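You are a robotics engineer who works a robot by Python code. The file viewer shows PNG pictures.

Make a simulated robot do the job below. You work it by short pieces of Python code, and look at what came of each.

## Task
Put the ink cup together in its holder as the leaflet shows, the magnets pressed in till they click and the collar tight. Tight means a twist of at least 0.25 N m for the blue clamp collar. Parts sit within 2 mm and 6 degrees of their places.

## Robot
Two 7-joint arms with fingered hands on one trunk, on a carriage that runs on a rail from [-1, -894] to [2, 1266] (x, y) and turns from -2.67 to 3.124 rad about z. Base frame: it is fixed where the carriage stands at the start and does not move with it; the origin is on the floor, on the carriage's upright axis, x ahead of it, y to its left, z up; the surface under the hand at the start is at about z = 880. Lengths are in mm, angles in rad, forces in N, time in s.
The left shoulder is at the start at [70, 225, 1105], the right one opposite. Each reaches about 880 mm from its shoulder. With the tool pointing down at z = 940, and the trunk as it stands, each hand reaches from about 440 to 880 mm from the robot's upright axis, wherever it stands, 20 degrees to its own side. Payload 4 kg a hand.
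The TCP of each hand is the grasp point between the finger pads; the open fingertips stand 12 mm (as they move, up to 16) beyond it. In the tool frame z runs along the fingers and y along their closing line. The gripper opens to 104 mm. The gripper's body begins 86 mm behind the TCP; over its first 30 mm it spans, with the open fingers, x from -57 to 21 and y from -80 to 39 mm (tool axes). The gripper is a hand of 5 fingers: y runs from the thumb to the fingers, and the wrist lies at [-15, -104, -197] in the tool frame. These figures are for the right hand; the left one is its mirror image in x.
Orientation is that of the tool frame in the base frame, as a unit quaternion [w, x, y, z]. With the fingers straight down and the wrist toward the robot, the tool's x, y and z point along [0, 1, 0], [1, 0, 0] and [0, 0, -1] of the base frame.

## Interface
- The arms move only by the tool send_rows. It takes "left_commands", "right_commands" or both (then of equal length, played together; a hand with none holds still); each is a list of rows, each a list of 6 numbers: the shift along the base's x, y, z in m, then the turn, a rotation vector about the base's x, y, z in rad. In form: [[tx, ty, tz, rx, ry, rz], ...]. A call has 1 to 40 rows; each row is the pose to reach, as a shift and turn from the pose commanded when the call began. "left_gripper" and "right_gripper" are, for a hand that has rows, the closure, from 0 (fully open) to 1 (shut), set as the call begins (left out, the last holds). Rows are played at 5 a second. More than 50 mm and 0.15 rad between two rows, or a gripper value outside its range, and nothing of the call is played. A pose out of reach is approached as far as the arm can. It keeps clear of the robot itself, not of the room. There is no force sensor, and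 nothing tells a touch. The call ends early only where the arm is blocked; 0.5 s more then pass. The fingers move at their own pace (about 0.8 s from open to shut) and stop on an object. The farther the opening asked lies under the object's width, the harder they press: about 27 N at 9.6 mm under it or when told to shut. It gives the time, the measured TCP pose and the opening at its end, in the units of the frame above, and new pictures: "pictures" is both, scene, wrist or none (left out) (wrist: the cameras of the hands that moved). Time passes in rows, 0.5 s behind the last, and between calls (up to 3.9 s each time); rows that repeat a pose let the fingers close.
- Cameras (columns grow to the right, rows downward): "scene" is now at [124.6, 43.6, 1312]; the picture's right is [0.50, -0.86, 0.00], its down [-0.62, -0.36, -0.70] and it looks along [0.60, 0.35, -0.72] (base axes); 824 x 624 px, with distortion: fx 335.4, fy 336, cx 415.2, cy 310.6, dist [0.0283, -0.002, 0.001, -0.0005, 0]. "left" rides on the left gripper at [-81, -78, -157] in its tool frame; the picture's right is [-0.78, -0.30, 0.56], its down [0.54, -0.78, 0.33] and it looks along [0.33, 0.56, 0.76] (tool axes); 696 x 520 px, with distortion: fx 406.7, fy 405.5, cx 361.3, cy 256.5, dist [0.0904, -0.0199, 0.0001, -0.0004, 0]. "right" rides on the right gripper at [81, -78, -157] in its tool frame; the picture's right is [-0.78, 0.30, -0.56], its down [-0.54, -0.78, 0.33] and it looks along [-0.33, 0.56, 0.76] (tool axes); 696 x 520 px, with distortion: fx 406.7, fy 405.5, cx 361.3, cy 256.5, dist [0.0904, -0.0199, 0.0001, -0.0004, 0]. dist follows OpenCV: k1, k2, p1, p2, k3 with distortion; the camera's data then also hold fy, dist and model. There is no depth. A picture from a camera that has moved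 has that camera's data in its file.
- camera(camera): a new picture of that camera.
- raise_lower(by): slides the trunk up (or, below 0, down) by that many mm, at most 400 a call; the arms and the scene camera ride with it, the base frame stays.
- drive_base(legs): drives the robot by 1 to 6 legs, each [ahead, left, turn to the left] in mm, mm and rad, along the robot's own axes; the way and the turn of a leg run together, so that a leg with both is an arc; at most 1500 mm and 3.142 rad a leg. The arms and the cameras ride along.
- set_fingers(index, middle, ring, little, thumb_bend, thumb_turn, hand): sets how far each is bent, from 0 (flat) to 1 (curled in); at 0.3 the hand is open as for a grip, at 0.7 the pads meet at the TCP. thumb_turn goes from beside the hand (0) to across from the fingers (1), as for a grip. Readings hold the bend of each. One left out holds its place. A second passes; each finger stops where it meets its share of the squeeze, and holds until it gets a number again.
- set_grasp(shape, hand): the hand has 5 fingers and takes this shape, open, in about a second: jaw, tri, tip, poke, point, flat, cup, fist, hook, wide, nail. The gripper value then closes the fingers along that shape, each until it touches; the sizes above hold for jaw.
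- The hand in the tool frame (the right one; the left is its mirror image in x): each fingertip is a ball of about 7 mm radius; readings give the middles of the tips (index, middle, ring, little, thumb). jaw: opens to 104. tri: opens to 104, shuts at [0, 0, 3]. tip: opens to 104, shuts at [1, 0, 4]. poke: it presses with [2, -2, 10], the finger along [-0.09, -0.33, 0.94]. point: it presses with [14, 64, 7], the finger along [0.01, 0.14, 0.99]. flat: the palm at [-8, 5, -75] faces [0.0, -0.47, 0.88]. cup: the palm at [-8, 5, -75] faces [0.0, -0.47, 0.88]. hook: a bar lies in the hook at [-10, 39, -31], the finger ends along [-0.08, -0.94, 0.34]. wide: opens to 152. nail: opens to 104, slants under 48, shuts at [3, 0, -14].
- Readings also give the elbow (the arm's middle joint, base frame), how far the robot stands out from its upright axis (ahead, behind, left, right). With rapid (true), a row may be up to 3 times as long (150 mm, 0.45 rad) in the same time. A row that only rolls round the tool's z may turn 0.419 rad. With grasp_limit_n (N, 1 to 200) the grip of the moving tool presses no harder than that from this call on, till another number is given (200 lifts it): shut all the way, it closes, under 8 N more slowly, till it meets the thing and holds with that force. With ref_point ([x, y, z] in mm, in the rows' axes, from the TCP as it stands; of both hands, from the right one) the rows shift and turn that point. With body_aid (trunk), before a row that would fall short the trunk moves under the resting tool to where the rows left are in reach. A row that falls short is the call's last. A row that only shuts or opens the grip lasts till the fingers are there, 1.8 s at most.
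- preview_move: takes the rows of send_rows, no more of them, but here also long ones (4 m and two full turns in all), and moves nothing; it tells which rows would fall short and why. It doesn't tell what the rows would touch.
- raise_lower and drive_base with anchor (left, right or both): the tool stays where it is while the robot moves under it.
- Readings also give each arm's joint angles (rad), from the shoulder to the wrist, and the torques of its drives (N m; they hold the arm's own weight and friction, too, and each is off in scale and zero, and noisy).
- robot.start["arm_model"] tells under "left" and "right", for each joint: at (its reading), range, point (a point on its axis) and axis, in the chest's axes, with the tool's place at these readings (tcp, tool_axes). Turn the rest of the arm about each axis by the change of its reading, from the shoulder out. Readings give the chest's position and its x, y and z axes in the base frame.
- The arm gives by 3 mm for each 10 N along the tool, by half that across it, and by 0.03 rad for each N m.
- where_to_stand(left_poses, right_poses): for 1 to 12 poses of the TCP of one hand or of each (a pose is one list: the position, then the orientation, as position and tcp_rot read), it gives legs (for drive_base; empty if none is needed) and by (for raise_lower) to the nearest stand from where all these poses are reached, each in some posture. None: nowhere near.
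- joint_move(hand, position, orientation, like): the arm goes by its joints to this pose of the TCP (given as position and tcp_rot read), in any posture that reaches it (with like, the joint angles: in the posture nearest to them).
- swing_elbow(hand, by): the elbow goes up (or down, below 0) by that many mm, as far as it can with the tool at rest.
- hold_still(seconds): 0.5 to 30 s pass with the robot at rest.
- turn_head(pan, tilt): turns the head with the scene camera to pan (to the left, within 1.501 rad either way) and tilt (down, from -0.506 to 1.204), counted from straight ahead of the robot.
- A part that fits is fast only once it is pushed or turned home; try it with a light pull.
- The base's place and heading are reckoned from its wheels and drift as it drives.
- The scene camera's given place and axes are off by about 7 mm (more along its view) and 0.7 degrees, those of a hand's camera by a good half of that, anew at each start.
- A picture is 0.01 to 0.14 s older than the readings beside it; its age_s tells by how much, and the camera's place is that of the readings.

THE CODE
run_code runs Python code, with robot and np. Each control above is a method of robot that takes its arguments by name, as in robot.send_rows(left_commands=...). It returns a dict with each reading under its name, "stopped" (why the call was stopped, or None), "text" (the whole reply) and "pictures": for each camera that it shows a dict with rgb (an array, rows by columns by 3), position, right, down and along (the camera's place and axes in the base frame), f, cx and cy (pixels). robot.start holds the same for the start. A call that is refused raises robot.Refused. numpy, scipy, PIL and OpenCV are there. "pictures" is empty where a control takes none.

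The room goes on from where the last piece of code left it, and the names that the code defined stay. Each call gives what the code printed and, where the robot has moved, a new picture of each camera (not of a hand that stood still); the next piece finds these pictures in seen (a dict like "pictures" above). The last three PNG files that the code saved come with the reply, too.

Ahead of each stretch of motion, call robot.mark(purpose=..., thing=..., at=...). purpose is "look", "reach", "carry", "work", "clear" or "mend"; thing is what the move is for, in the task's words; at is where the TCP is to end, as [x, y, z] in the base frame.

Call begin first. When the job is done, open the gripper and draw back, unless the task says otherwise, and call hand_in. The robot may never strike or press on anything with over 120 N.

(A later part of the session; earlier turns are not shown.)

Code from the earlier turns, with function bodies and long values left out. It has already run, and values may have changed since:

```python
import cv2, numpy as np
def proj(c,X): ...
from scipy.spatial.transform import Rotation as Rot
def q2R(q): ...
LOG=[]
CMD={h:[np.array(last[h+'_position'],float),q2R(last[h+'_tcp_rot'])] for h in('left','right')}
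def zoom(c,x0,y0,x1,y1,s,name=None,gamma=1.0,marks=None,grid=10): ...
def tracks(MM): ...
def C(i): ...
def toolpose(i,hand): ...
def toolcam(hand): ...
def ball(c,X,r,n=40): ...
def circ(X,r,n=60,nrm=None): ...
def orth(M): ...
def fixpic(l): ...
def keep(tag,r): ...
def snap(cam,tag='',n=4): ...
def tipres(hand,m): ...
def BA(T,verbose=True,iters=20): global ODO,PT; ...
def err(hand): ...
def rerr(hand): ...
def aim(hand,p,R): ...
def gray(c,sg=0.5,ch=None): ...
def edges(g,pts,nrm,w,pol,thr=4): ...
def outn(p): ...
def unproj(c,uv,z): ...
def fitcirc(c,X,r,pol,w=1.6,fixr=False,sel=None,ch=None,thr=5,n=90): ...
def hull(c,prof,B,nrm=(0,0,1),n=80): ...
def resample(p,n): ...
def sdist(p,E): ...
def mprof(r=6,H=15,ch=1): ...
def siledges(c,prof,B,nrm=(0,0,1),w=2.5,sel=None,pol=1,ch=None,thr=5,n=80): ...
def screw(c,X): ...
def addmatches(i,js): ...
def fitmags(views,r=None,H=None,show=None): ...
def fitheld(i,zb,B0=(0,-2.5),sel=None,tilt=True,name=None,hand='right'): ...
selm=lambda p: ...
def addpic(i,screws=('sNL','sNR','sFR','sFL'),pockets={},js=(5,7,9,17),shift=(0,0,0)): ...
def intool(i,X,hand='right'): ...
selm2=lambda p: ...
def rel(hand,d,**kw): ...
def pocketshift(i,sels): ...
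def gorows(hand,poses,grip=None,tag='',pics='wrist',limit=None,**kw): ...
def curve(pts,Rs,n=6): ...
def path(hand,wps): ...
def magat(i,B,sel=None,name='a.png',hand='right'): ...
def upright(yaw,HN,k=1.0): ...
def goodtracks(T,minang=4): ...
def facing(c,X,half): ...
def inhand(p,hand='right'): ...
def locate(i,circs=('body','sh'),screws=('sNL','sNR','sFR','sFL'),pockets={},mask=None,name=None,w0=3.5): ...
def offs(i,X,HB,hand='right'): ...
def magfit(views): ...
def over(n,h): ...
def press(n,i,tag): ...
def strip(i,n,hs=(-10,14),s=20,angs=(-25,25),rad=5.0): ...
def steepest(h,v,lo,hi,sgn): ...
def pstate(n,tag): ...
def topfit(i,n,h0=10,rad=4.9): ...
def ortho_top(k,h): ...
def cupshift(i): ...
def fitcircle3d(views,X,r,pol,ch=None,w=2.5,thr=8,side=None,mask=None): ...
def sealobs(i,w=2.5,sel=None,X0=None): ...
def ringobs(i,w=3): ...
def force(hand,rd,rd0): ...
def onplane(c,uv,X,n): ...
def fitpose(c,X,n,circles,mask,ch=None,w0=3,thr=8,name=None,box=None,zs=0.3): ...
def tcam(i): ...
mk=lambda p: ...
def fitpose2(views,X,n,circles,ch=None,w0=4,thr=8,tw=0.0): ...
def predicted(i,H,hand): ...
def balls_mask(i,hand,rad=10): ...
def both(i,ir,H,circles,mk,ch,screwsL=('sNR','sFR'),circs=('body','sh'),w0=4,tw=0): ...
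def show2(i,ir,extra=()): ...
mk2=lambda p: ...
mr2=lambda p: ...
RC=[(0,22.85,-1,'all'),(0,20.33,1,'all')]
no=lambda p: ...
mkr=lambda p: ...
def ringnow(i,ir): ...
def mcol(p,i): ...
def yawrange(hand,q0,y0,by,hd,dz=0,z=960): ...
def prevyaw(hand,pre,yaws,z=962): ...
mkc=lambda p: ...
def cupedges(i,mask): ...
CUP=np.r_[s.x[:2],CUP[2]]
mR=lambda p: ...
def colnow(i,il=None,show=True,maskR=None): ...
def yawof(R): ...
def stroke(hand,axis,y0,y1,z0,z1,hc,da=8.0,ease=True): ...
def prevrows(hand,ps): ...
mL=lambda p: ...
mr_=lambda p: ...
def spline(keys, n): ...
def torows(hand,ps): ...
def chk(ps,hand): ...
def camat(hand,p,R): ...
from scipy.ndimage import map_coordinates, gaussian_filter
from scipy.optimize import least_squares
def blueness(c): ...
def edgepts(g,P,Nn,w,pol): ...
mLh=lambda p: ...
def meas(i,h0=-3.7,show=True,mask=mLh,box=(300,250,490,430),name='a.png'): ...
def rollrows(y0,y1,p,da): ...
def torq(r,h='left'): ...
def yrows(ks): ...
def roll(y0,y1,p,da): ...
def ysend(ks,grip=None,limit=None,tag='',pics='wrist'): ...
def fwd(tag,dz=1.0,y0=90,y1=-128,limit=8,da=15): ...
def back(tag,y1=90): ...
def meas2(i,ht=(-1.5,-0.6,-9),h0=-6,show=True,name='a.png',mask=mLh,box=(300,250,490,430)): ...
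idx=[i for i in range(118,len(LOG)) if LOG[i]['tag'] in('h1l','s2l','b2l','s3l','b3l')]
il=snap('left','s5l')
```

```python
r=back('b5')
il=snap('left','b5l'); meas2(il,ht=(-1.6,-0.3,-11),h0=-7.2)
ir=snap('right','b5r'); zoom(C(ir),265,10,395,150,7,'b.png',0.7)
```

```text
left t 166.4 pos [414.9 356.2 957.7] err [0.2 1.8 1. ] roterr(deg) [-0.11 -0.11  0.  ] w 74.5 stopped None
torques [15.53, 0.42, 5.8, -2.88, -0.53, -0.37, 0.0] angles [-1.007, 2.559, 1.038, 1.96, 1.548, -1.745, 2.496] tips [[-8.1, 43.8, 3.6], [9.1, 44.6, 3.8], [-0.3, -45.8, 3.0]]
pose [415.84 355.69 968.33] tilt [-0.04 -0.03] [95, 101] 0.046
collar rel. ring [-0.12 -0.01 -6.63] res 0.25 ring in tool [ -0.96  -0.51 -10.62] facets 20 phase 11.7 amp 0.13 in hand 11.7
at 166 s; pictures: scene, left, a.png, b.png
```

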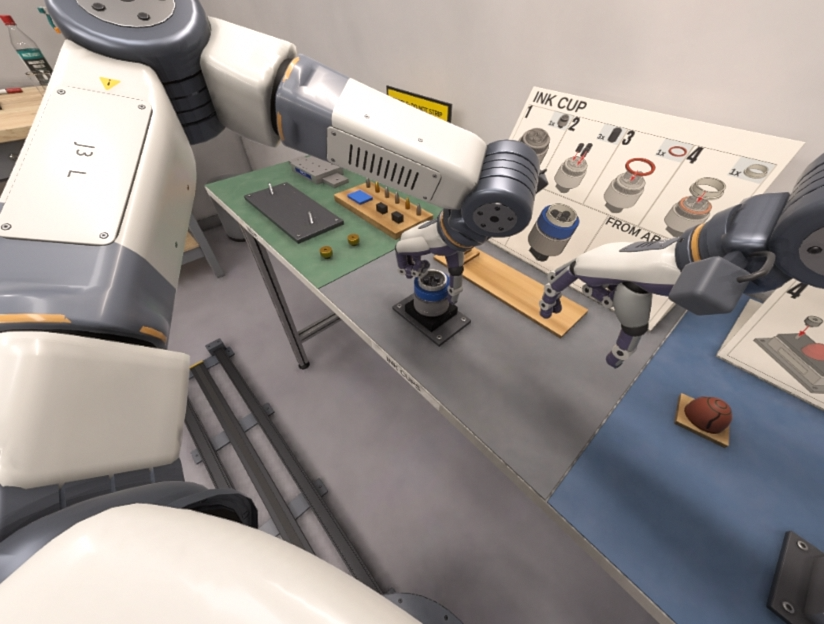

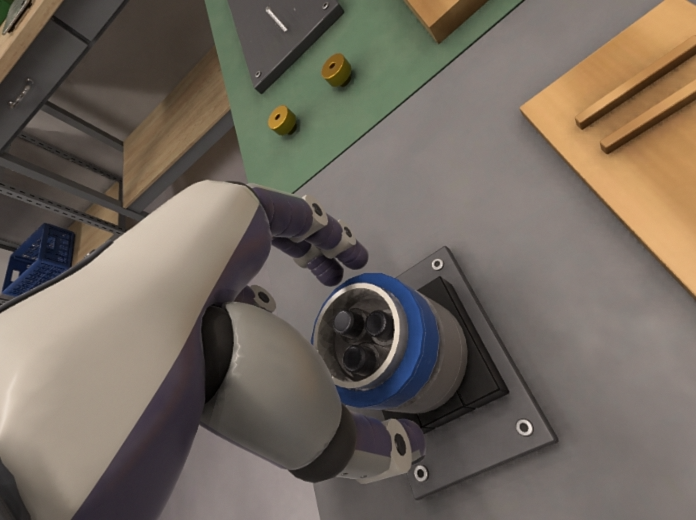

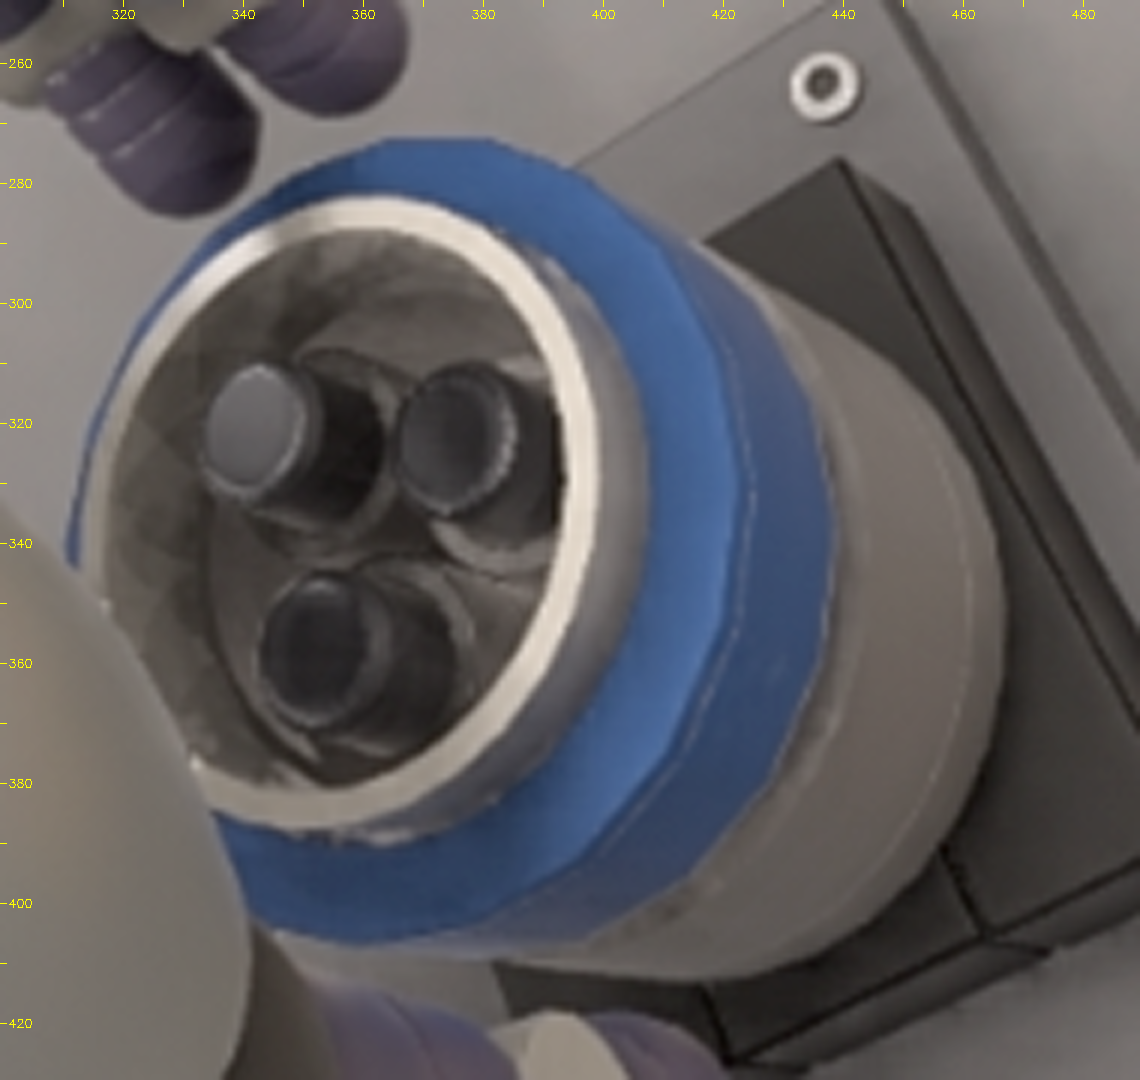

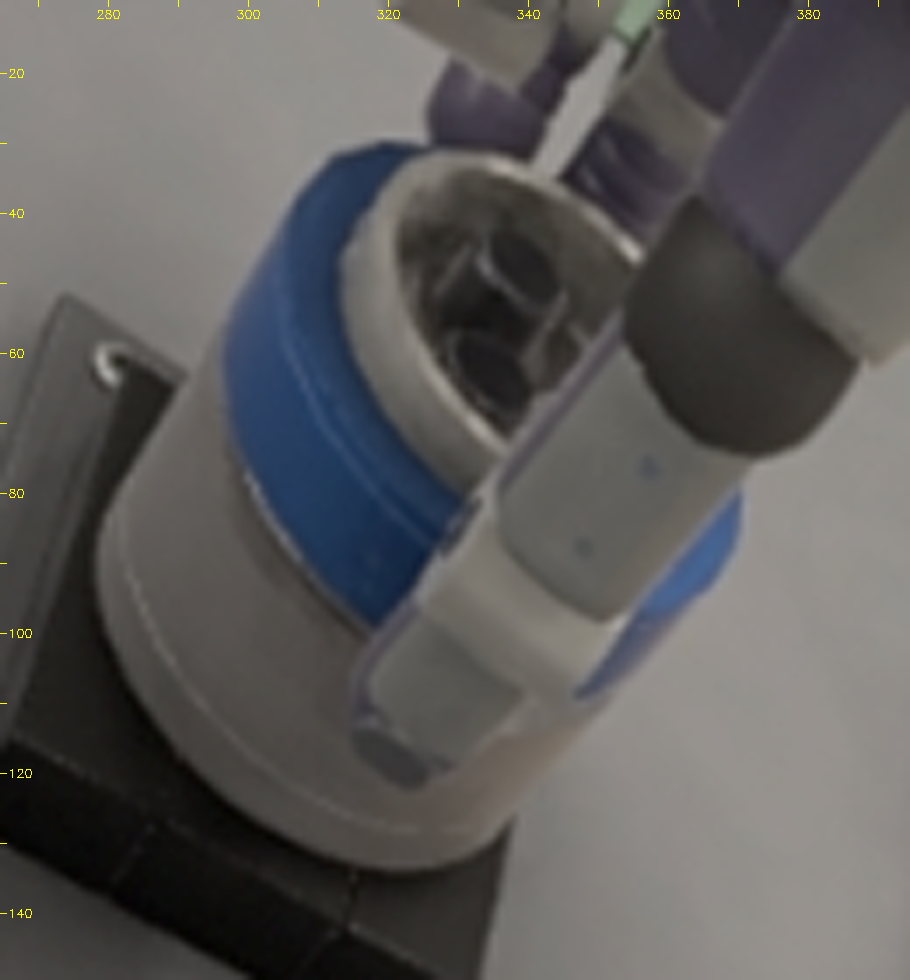

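```python
p=CMD['left'][0].copy(); pz=p-[0,0,0.7]
robot.mark(purpose='work',thing='blue clamp collar',at=[float(x) for x in pz])
r=ysend([(p,90),(pz,85)]+roll(85,0,pz,13),grip=1,limit=10,tag='s6')
il=snap('left','s6l'); meas2(il,ht=(-1.2,-0.6,-11.5),h0=-7.5)
```

```text
left t 169.8 pos [415.1 356.  957.3] err [0.4 1.6 1.3] roterr(deg) [ 0.32 -0.16  0.16] w 52.4 stopped None
torques [11.01, 3.21, 6.91, -2.14, -0.4, 0.69, 0.0] angles [-0.866, 2.082, 0.915, 2.185, 1.314, -0.918, 0.915] tips [[-7.6, 34.8, 3.4], [9.2, 32.9, 3.7], [-0.4, -35.1, 2.5]]
pose [414.89 353.93 968.65] tilt [-0.44 -1.  ] [97, 105] 0.054
collar rel. ring [-0.39 -0.05 -6.16] res 0.22 ring in tool [ -2.    -0.19 -11.37] facets 20 phase 10.7 amp 0.09 in hand 10.5
at 170 s; pictures: scene, left, a.png
```

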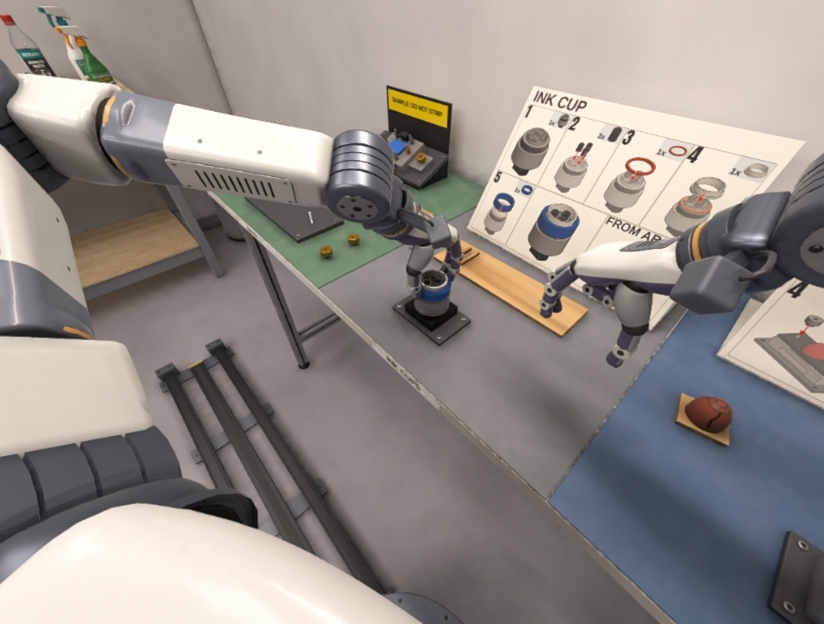

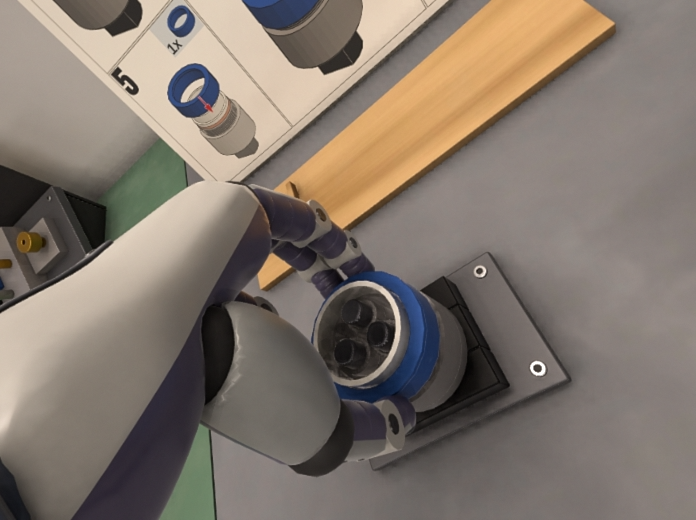

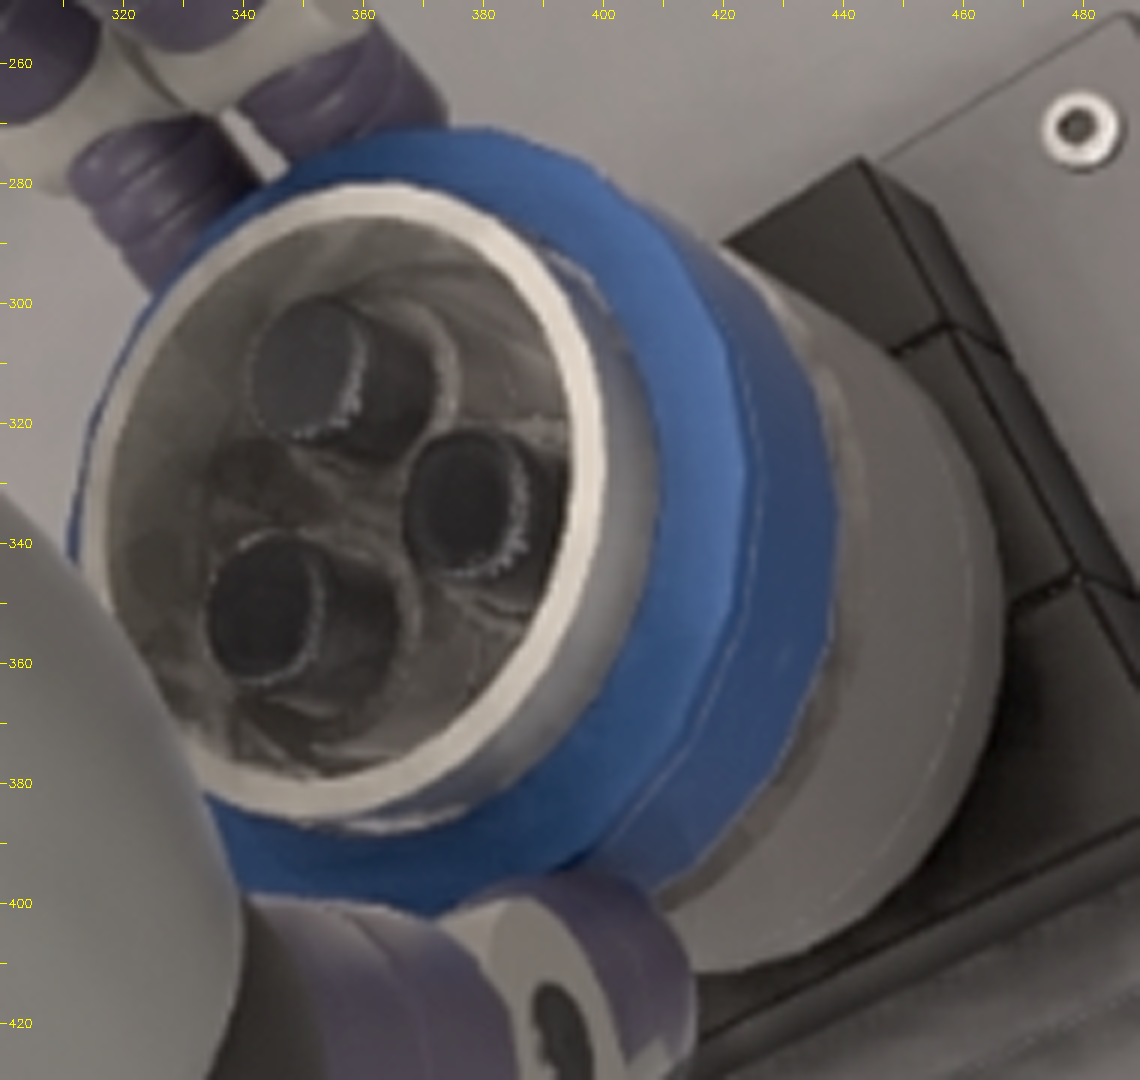

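```python
r=ysend(roll(0,-65,pz,13),tag='s7')
il=snap('left','s7l'); meas2(il,ht=(-1.5,-0.6,-11.5),h0=-7.8)
```

```text
left t 171.4 pos [414.8 355.7 957.2] err [0.1 1.3 1.2] roterr(deg) [ 0.05 -0.22  0.07] w 52.4 stopped None
torques [12.84, 2.82, 7.43, -1.26, 0.54, 0.04, 0.09] angles [-0.958, 2.143, 0.909, 1.794, 2.391, -0.955, -0.988] tips [[-7.6, 34.8, 3.4], [9.2, 32.9, 3.7], [0.4, -33.9, 3.7]]
pose [412.88 355.31 969.04] tilt [-1.66 -0.72] [95, 102] 0.057
collar rel. ring [ 0.05  0.15 -7.21] res 0.22 ring in tool [ -1.84  -0.45 -11.85] facets 20 phase 0.3 amp 0.11 in hand 11.2
at 171 s; pictures: scene, left, a.png
```

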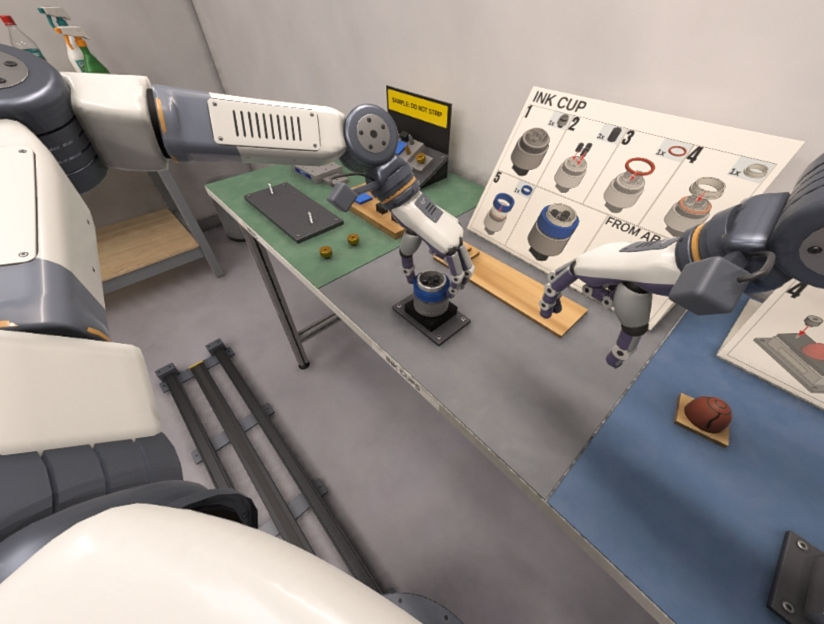

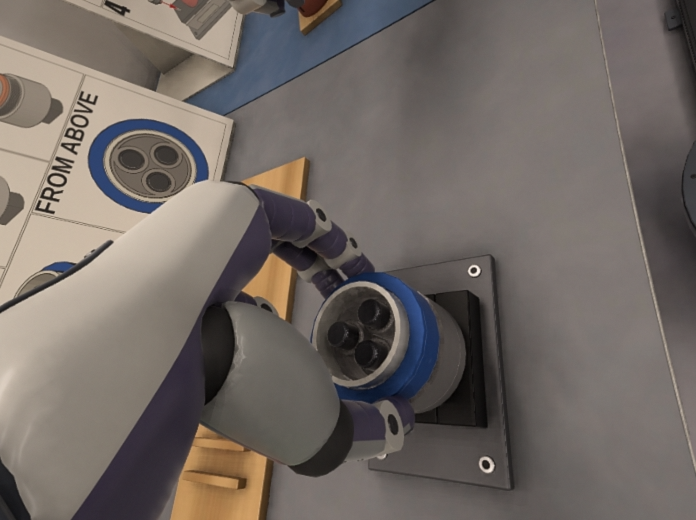

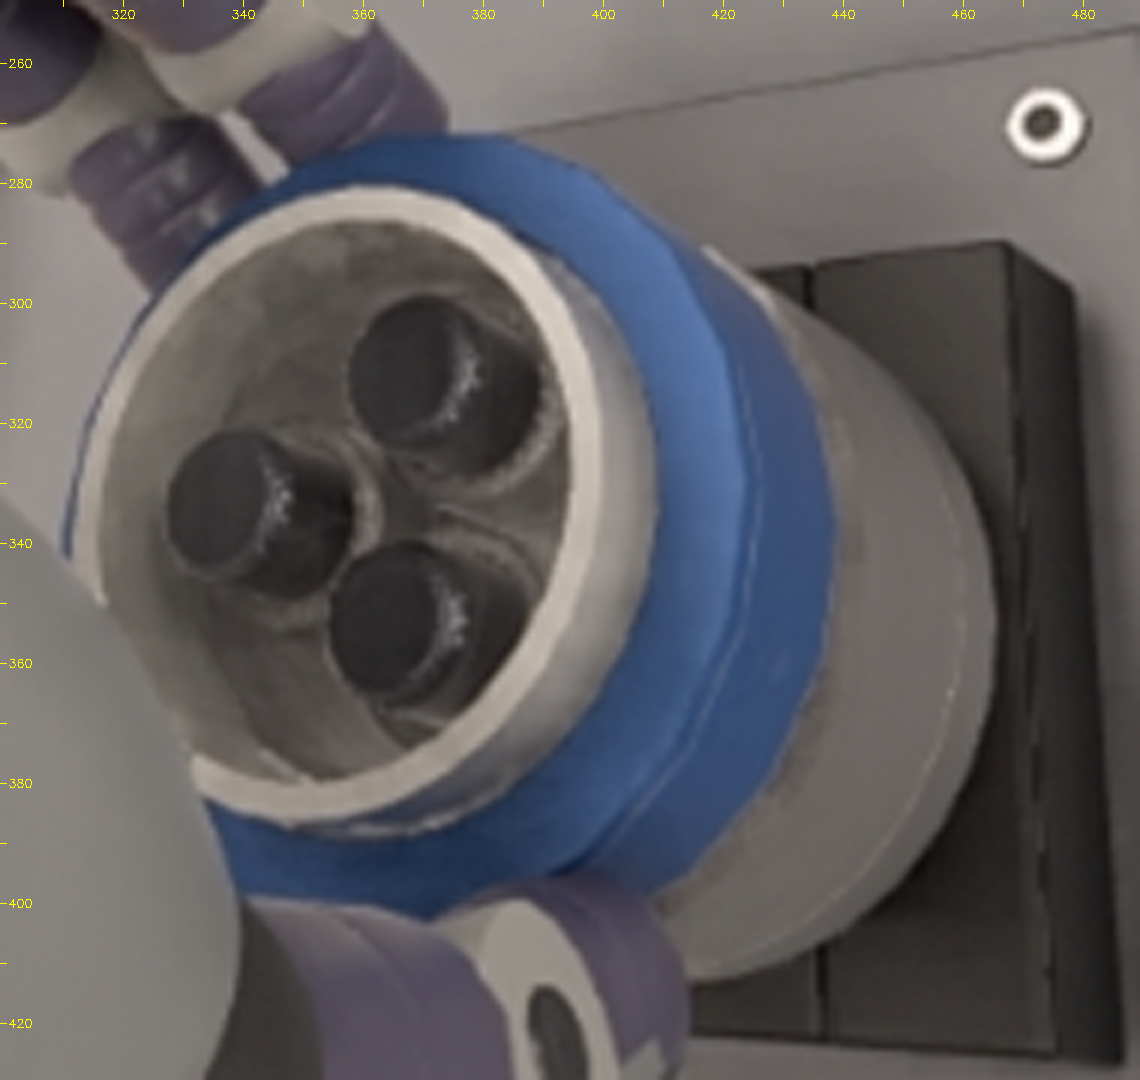

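```python
r=ysend(roll(-65,-128,pz,13),tag='s8')
il=snap('left','s8l'); meas2(il,ht=(-1.5,-0.6,-11.8),h0=-8)
```

```text
left t 172.9 pos [414.2 354.8 955.7] err [-0.5  0.4 -0.3] roterr(deg) [-0.04 -0.47 -0.07] w 52.2 stopped None
torques [17.01, 0.66, 6.47, -2.38, 0.56, -0.5, 0.13] angles [-1.161, 2.442, 1.063, 1.417, 2.519, -1.634, -1.96] tips [[-7.9, 32.3, 3.5], [9.2, 32.9, 3.7], [0.0, -35.5, 2.7]]
pose [413.15 356.48 967.63] tilt [-1.58  0.64] [88, 101] 0.049
collar rel. ring [ 0.08  0.39 -6.85] res 0.25 ring in tool [ -1.8   -0.72 -11.94] facets 20 phase 9.2 amp 0.12 in hand 11.3
at 173 s; pictures: scene, left, a.png
```

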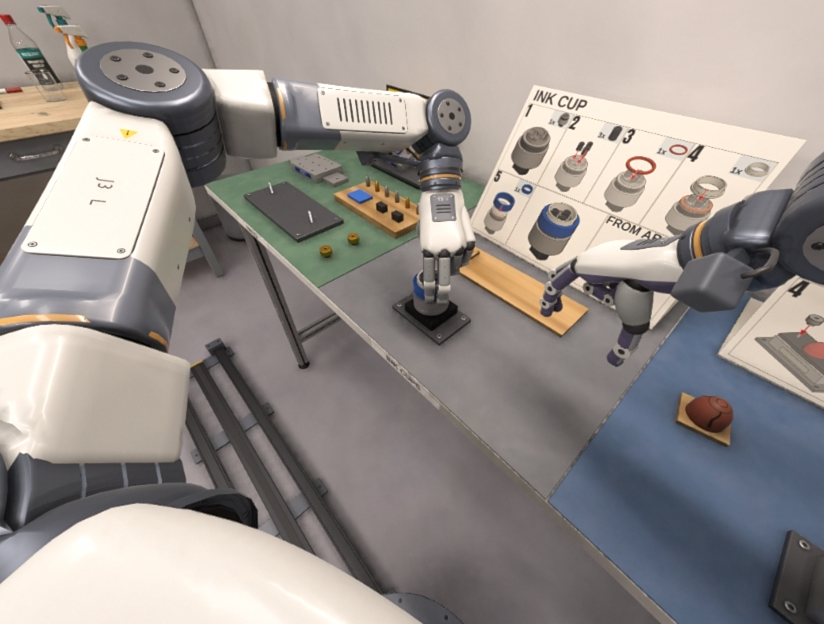

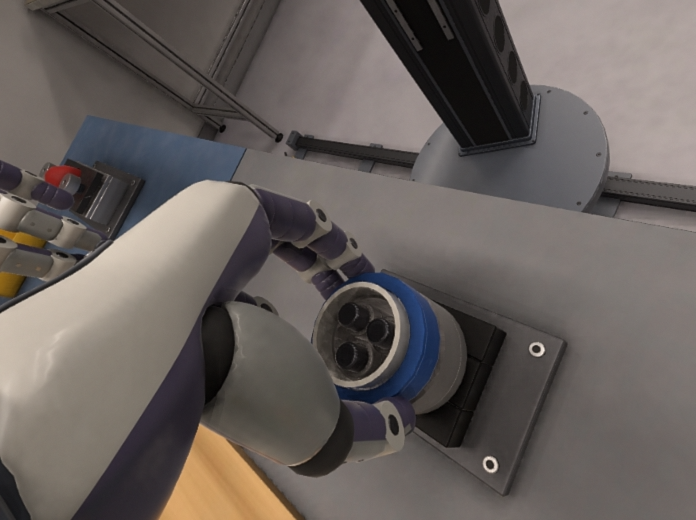

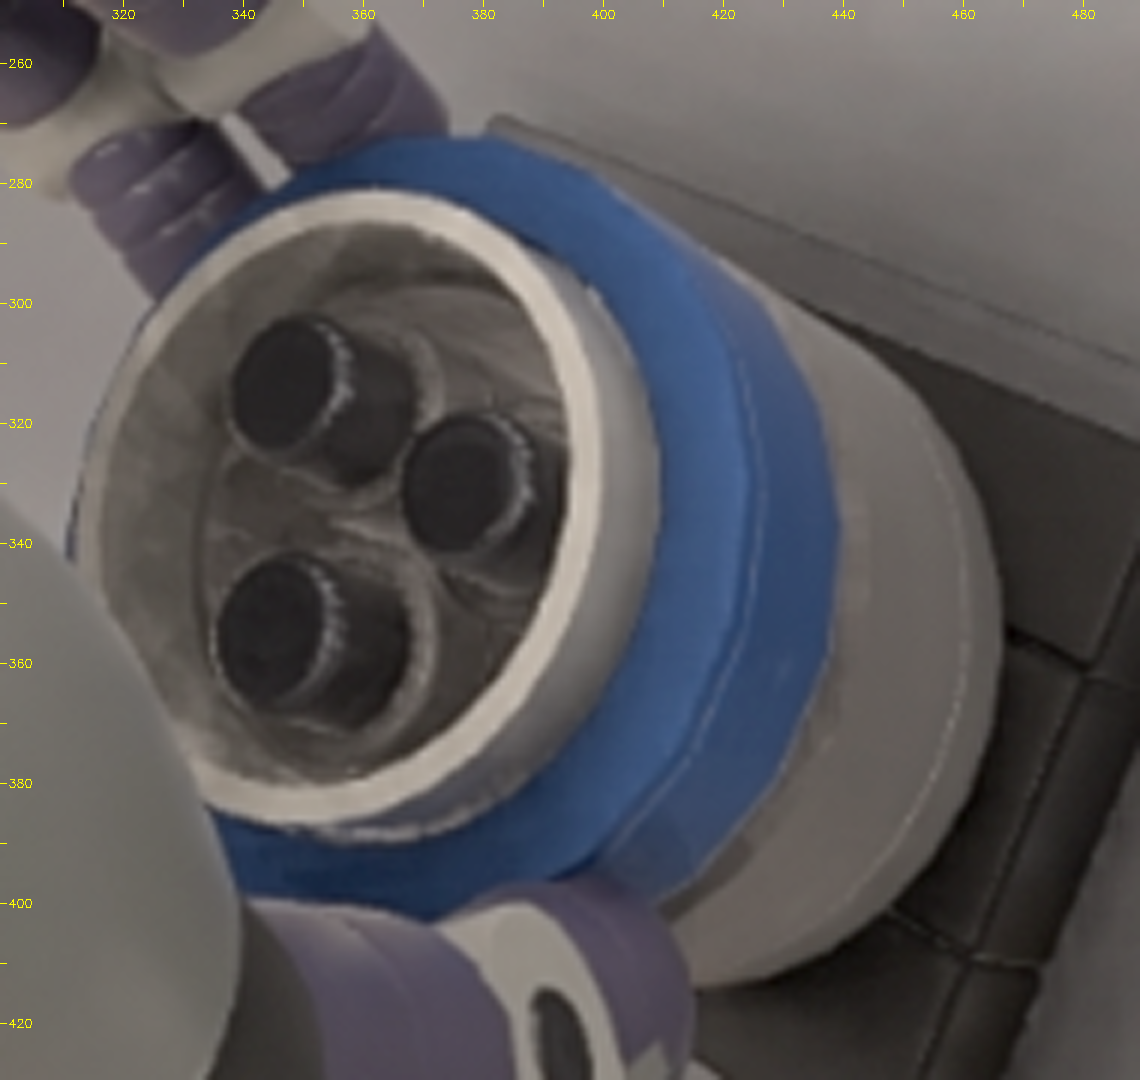

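```python
r=back('b8')
il=snap('left','b8l'); meas2(il,ht=(-1.6,-0.3,-11.8),h0=-8)
ir=snap('right','b8r')
def hR(i,h0,show=None):
    # collar bottom edge against the cup's bottom edge, right camera
    c=C(i); g=gaussian_filter(blueness(c),0.5); gg=gaussian_filter(c['rgb'].astype(float).mean(2),0.5)
    def off(z,r,g,pol,a0,a1,w=2.5):
        an=np.radians(np.linspace(a0,a1,40)); Q=CUP+np.c_[r*np.cos(an),r*np.sin(an),np.full(40,z)]
        P=proj(c,Q); D=proj(c,Q-[0,0,1])-P; t=np.gradient(P,axis=0); Nn=np.c_[t[:,1],-t[:,0]]; Nn/=np.linalg.norm(Nn,axis=1)[:,None]
        Nn*=np.sign((Nn*D).sum(1))[:,None]
        e,st=edgepts(g,P,Nn,w,pol); dz=e/(Nn*D).sum(1)
        return z-np.median(dz[st>0]),P+e[:,None]*Nn
    zb,E1=off(-46.4,30,gg,-1,-150,-112,3); zc,E2=off(h0,29.75,g,-1,-150,-112,3)
    if show: zoom(c,265,10,395,150,7,show,0.7,marks=[(E1,(255,255,0)),(E2,(255,255,0))])
    return zc-zb-46.4
for i,h in [(118,-9),(126,-10)]+[(i,-12.5) for i in range(127,len(LOG)) if LOG[i]['tag']=='b5r']+[(ir,-13)]:
    print(i,LOG[i]['tag'],round(hR(i,h,'b.png'),2))
```

```text
left t 177.3 pos [414.  355.3 955.7] err [-0.7  0.9 -0.3] roterr(deg) [ 0.11 -0.23  0.11] w 74.6 stopped None
torques [15.56, 0.33, 5.74, -2.88, -0.49, -0.36, -0.01] angles [-0.998, 2.564, 1.026, 1.962, 1.553, -1.738, 2.498] tips [[-8.9, 44.2, 3.6], [9.2, 43.7, 4.0], [0.0, -44.4, 2.7]]
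pose [415.78 354.41 967.42] tilt [-0.19 -0.03] [89, 101] 0.047
collar rel. ring [-0.3   0.25 -8.06] res 0.24 ring in tool [ -1.82  -0.86 -11.71] facets 20 phase 10.2 amp 0.15 in hand 10.0
118 h1 -8.27
126 b2r -9.34
139 b5r -12.08
148 b8r -13.21
at 177 s; pictures: scene, left, a.png, b.png
```

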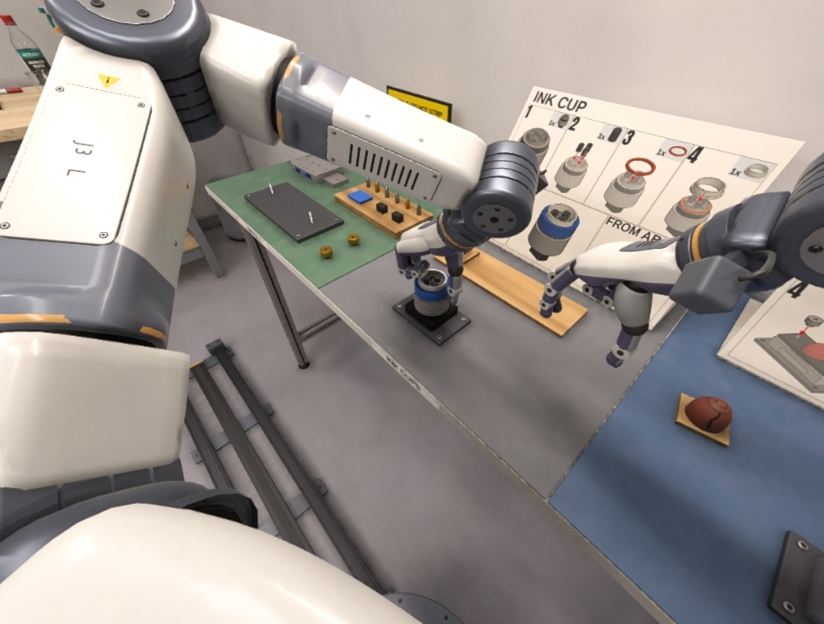

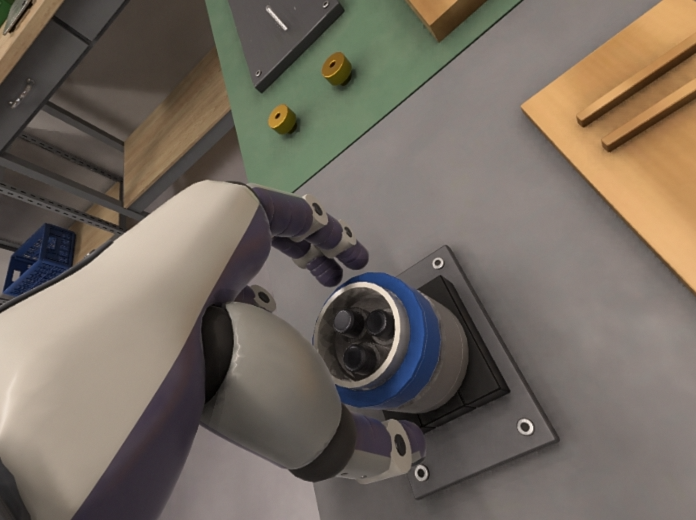

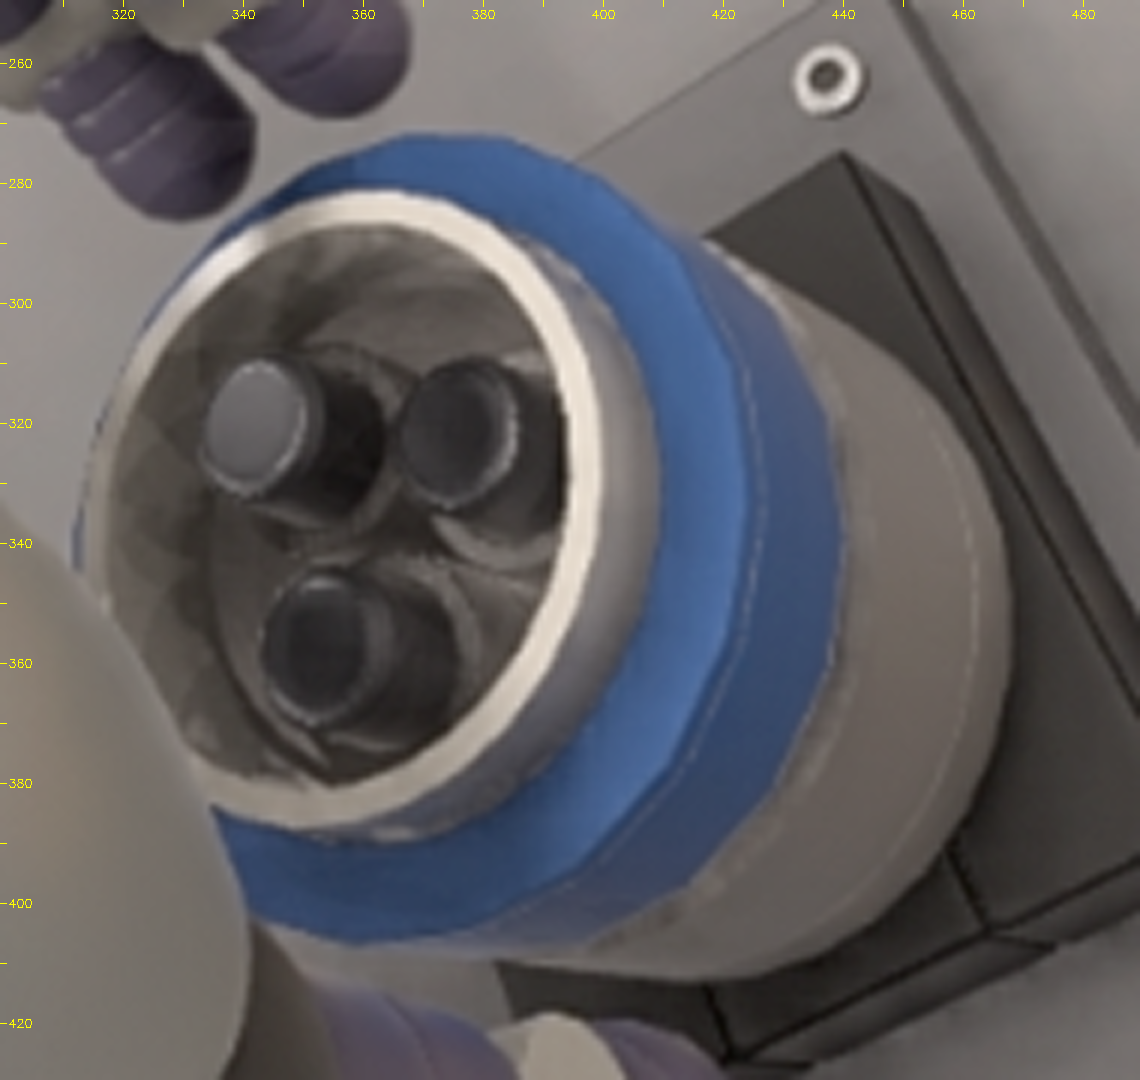

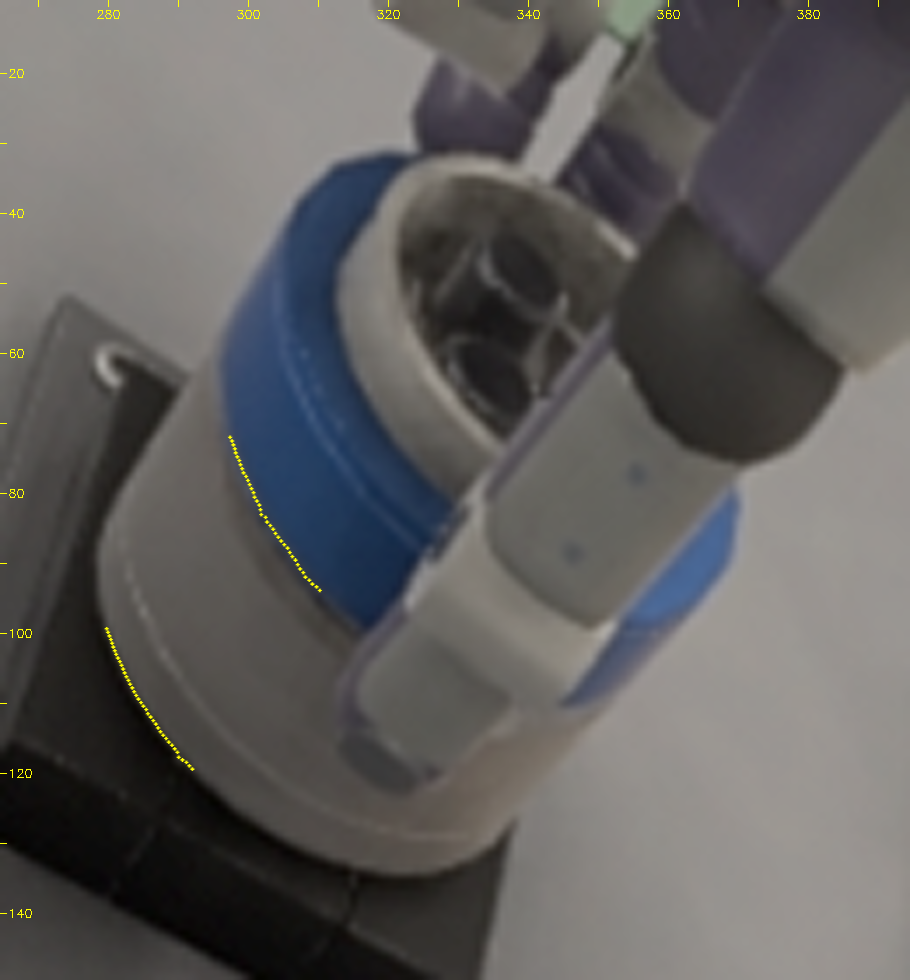

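```python
p=CMD['left'][0].copy(); pz=p-[0,0,0.5]
robot.mark(purpose='work',thing='blue clamp collar',at=[float(x) for x in pz])
r=ysend([(p,90),(pz,85)]+roll(85,25,pz,12),grip=1,limit=10,tag='s9')
il=snap('left','s9l'); meas2(il,ht=(-1.6,-0.6,-12.2),h0=-8.2)
```

```text
left t 179.9 pos [414.  356.  955.2] err [-0.7  1.6 -0.3] roterr(deg) [ 0.61 -0.11  0.32] w 52.0 stopped None
torques [12.49, 3.37, 7.41, -0.83, -0.59, 1.25, -0.16] angles [-0.871, 2.211, 0.922, 2.227, 1.18, -1.173, 1.499] tips [[-7.4, 34.0, 4.2], [8.8, 33.4, 4.2], [-3.3, -36.0, 2.3]]
pose [414.72 352.49 967.26] tilt [-0.03 -0.65] [96, 110] 0.044
collar rel. ring [-0.11 -0.07 -7.11] res 0.24 ring in tool [ -3.38  -0.78 -12.09] facets 20 phase 7.1 amp 0.10 in hand 17.8
at 180 s; pictures: scene, left, a.png
```

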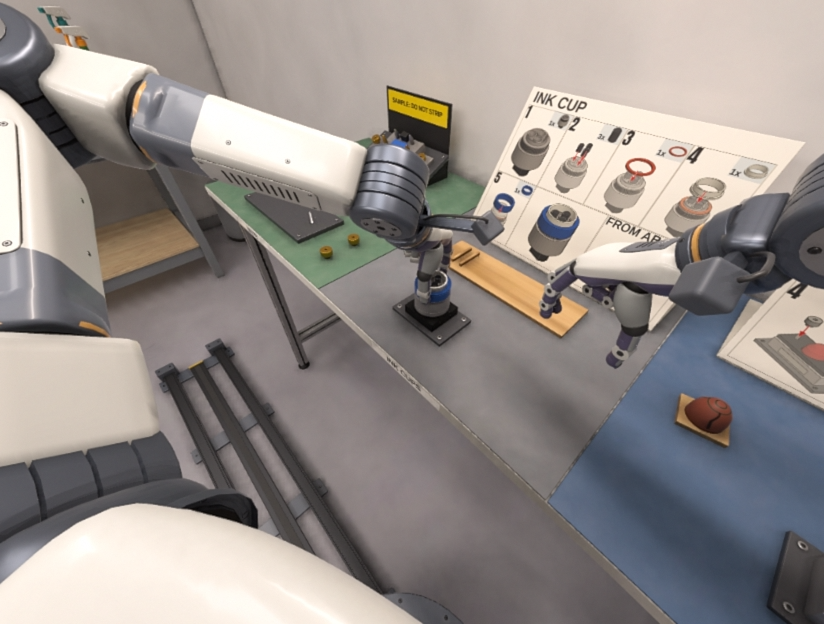

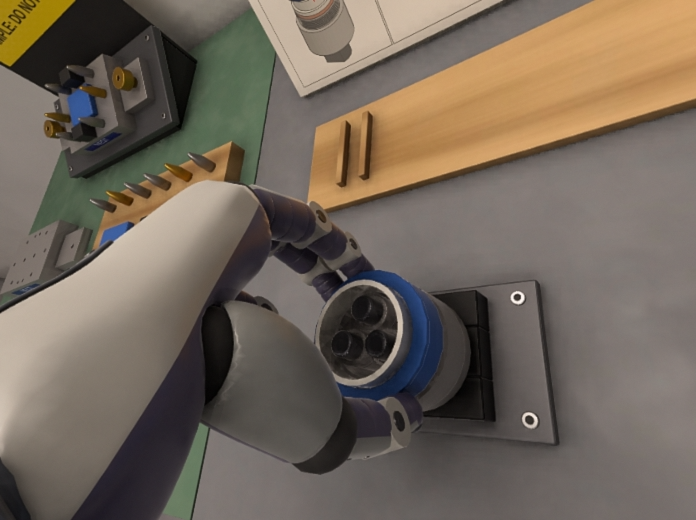

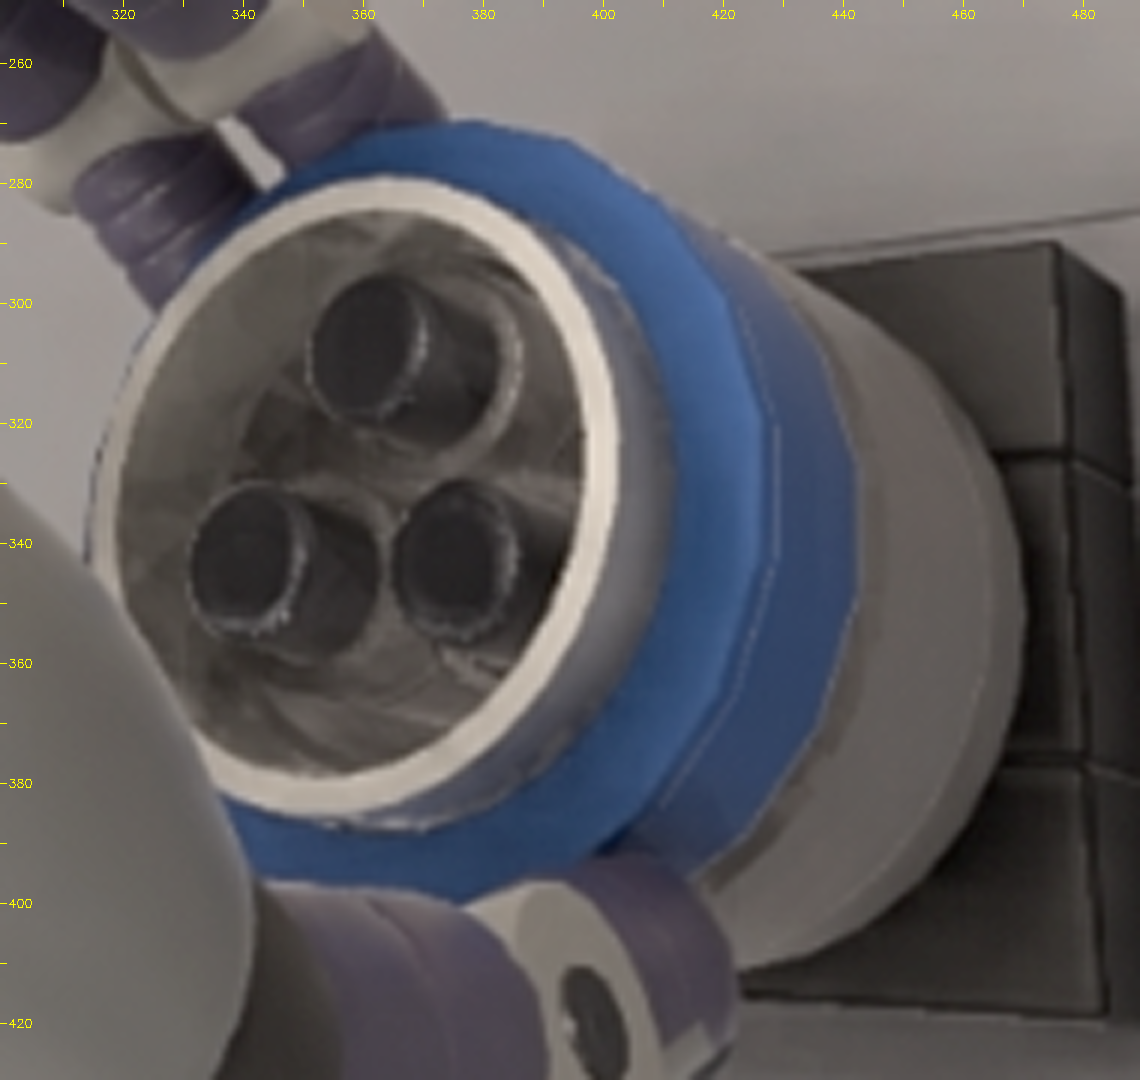

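```python
AM=robot.start['arm_model']['left']
def chain(q):
    Rm=np.eye(3); t=np.zeros(3); out=[]
    for j in range(7):
        a=Rm@np.array(AM['axis'][j]); p=Rm@np.array(AM['point'][j])+t
        Rj=Rot.from_rotvec(a/np.linalg.norm(a)*(q[j]-AM['at'][j])).as_matrix()
        t=Rj@(t-p)+p; Rm=Rj@Rm; out.append((a,p/1000,Rm.copy()))
    return out,(Rm@np.array(AM['tcp'])+t)/1000,Rm@np.array(AM['tool_axes']).T
def regs(q):
    ch,_,_=chain(q); g=np.array([0,0,9.81]); Y=np.zeros((7,28))
    for j in range(7):
        a,p,_=ch[j]
        for k in range(j,7):
            _,pk,Rk=ch[k]
            Y[j,4*k]=a@np.cross(pk-p,g)
            for i in range(3): Y[j,4*k+1+i]=a@np.cross(Rk[:,i],g)
    return Y
seenq={}; 
for i,L in enumerate(LOG):
    rd=L['rd']
    if 'left_joint torques' in rd: seenq.setdefault(rd['clock'],(i,L['tag'],rd))
data=[v for v in seenq.values() if v[1] not in ('s9','s9l')]
Ys=np.array([regs(v[2]['left_joint angles']) for v in data]); Ts=np.array([v[2]['left_joint torques'] for v in data])
MOD=[];SIG=[]
for j in range(7):
    A=np.c_[Ys[:,j,:],np.ones(len(data))]; w=np.ones(len(data))
    pri=np.r_[np.tile([3,0.2,0.2,0.2],7),1.0]
    s=[0.6,0.6,0.4,0.4,0.12,0.12,0.05][j]
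    for it in range(15):
        Aw=np.r_[A*w[:,None]/s,np.diag(1/pri)]; b=np.r_[Ts[:,j]*w/s,np.zeros(29)]
        x=np.linalg.lstsq(Aw,b,rcond=None)[0]; e=Ts[:,j]-A@x; w=1/np.sqrt(1+(e/(1.5*s))**2)
    MOD.append(x); SIG.append(1.48*np.median(abs(e)))
SIG=np.array(SIG); print(len(data),SIG.round(3))
def wrench(rd,c=(-2,-0.5,3.5)):
    q=rd['left_joint angles']; Y=regs(q); e=np.array([rd['left_joint torques'][j]-np.r_[Y[j],1]@MOD[j] for j in range(7)])
    ch,tcp,Rt=chain(q); pc=tcp+Rt@np.array(c)/1000
    J=np.array([np.r_[np.cross(a,pc-p)@Rt,a@Rt] for a,p,_ in ch])
    pri=np.array([10,10,10,0.15,0.15,2.]); sg=np.maximum(SIG*1.2,0.04)
    A=np.r_[-J/sg[:,None],np.diag(1/pri)]; b=np.r_[e/sg,np.zeros(6)]
    x=np.linalg.lstsq(A,b,rcond=None)[0]; sd=np.sqrt(np.diag(np.linalg.inv(A.T@A)))
    return 'F %s twist %.2f +- %.2f  resid %s'%(x[:3].round(1),-x[5],sd[5],e.round(2))
for i,tag,rd in list(seenq.values())[-15:]: print(tag,wrench(rd))
```

```text
87 [0.31 0.3  0.09 0.17 0.03 0.05 0.03]
s1 F [-0.3  0.3  0.7] twist -0.01 +- 0.09  resid [ 0.58  0.15  0.1  -0.28 -0.01  0.03  0.01]
h1 F [-0.   0.1 -0.2] twist 0.02 +- 0.08  resid [-0.15 -0.05  0.    0.14 -0.05  0.03  0.03]
s2 F [ 1.3 -0.4 -0. ] twist 0.00 +- 0.07  resid [-0.32 -0.07 -0.35  0.14 -0.08 -0.34  0.1 ]
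b2 F [ 0.1  0.2 -0.3] twist -0.02 +- 0.08  resid [-0.27 -0.06  0.02  0.05 -0.01  0.05  0.04]
s3 F [0.3 0.7 1.1] twist 0.03 +- 0.07  resid [ 0.17 -0.1   0.2  -0.29 -0.11 -0.14  0.04]
b3 F [ 0.1  0.  -0.3] twist 0.03 +- 0.08  resid [-0.18 -0.01  0.    0.08 -0.06  0.04  0.01]
s4 F [ 0.2 -1.7  2.8] twist 0.15 +- 0.07  resid [ 0.61  0.36  0.88  0.55  0.38 -0.41 -0.01]
b4 F [-0.4 -0.   0.4] twist -0.02 +- 0.08  resid [ 0.52 -0.06 -0.    0.05  0.06 -0.04  0.02]
s5 F [ 1.2 -0.7  0.3] twist -0.04 +- 0.07  resid [-0.07 -0.2  -0.19  0.17  0.1  -0.28  0.08]
b5 F [ 0.6 -0.   0. ] twist -0.02 +- 0.08  resid [ 0.08  0.15  0.02 -0.29  0.02  0.06 -0.04]
s6 F [-0.1  0.4  0.1] twist 0.14 +- 0.08  resid [-0.1  -0.23 -0.05  0.11  0.15  0.07 -0.05]
s7 F [2.1 0.2 0.6] twist 0.02 +- 0.09  resid [-0.2   0.11  0.02  0.83  0.17 -0.42  0.05]
s8 F [0.8 0.2 0.5] twist -0.01 +- 0.07  resid [-0.28  0.02 -0.12 -0.21 -0.01 -0.26  0.09]
b8 F [ 0.5 -0.  -0. ] twist -0.01 +- 0.08  resid [ 0.14  0.06  0.   -0.26  0.06  0.08 -0.05]
s9 F [2.8 1.9 0.4] twist 0.46 +- 0.08  resid [ 0.7   0.64  0.94  1.67  0.15  1.02 -0.21]
at 180 s; pictures: none, as the robot has not moved
```

```python
r=ysend([(pz,25)]+roll(25,11,pz,5),grip=1,limit=14,tag='s10')
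print(wrench(r))
il=snap('left','s10l'); meas2(il,ht=(-3.4,-0.8,-12.2),h0=-8.0)
```

```text
left t 181.3 pos [415.7 357.5 954.7] err [ 1.   3.1 -0.8] roterr(deg) [ 0.34 -0.13  0.93] w 50.9 stopped None
torques [11.85, 4.18, 7.6, -0.37, -0.14, 1.58, -0.37] angles [-0.857, 2.135, 0.902, 2.215, 1.215, -1.023, 1.21] tips [[-7.4, 34.0, 4.2], [9.8, 30.8, 4.7], [-2.1, -35.0, 3.0]]
F [3.2 2.1 1. ] twist 0.77 +- 0.08  resid [ 0.52  0.95  0.88  2.    0.52  1.15 -0.42]
pose [415.79 353.31 966.86] tilt [-0.   -0.79] [95, 115] 0.046
collar rel. ring [-0.23 -0.01 -7.04] res 0.23 ring in tool [ -4.04  -0.72 -12.19] facets 20 phase 14.8 amp 0.08 in hand 2.8
at 181 s; pictures: scene, left, a.png
```

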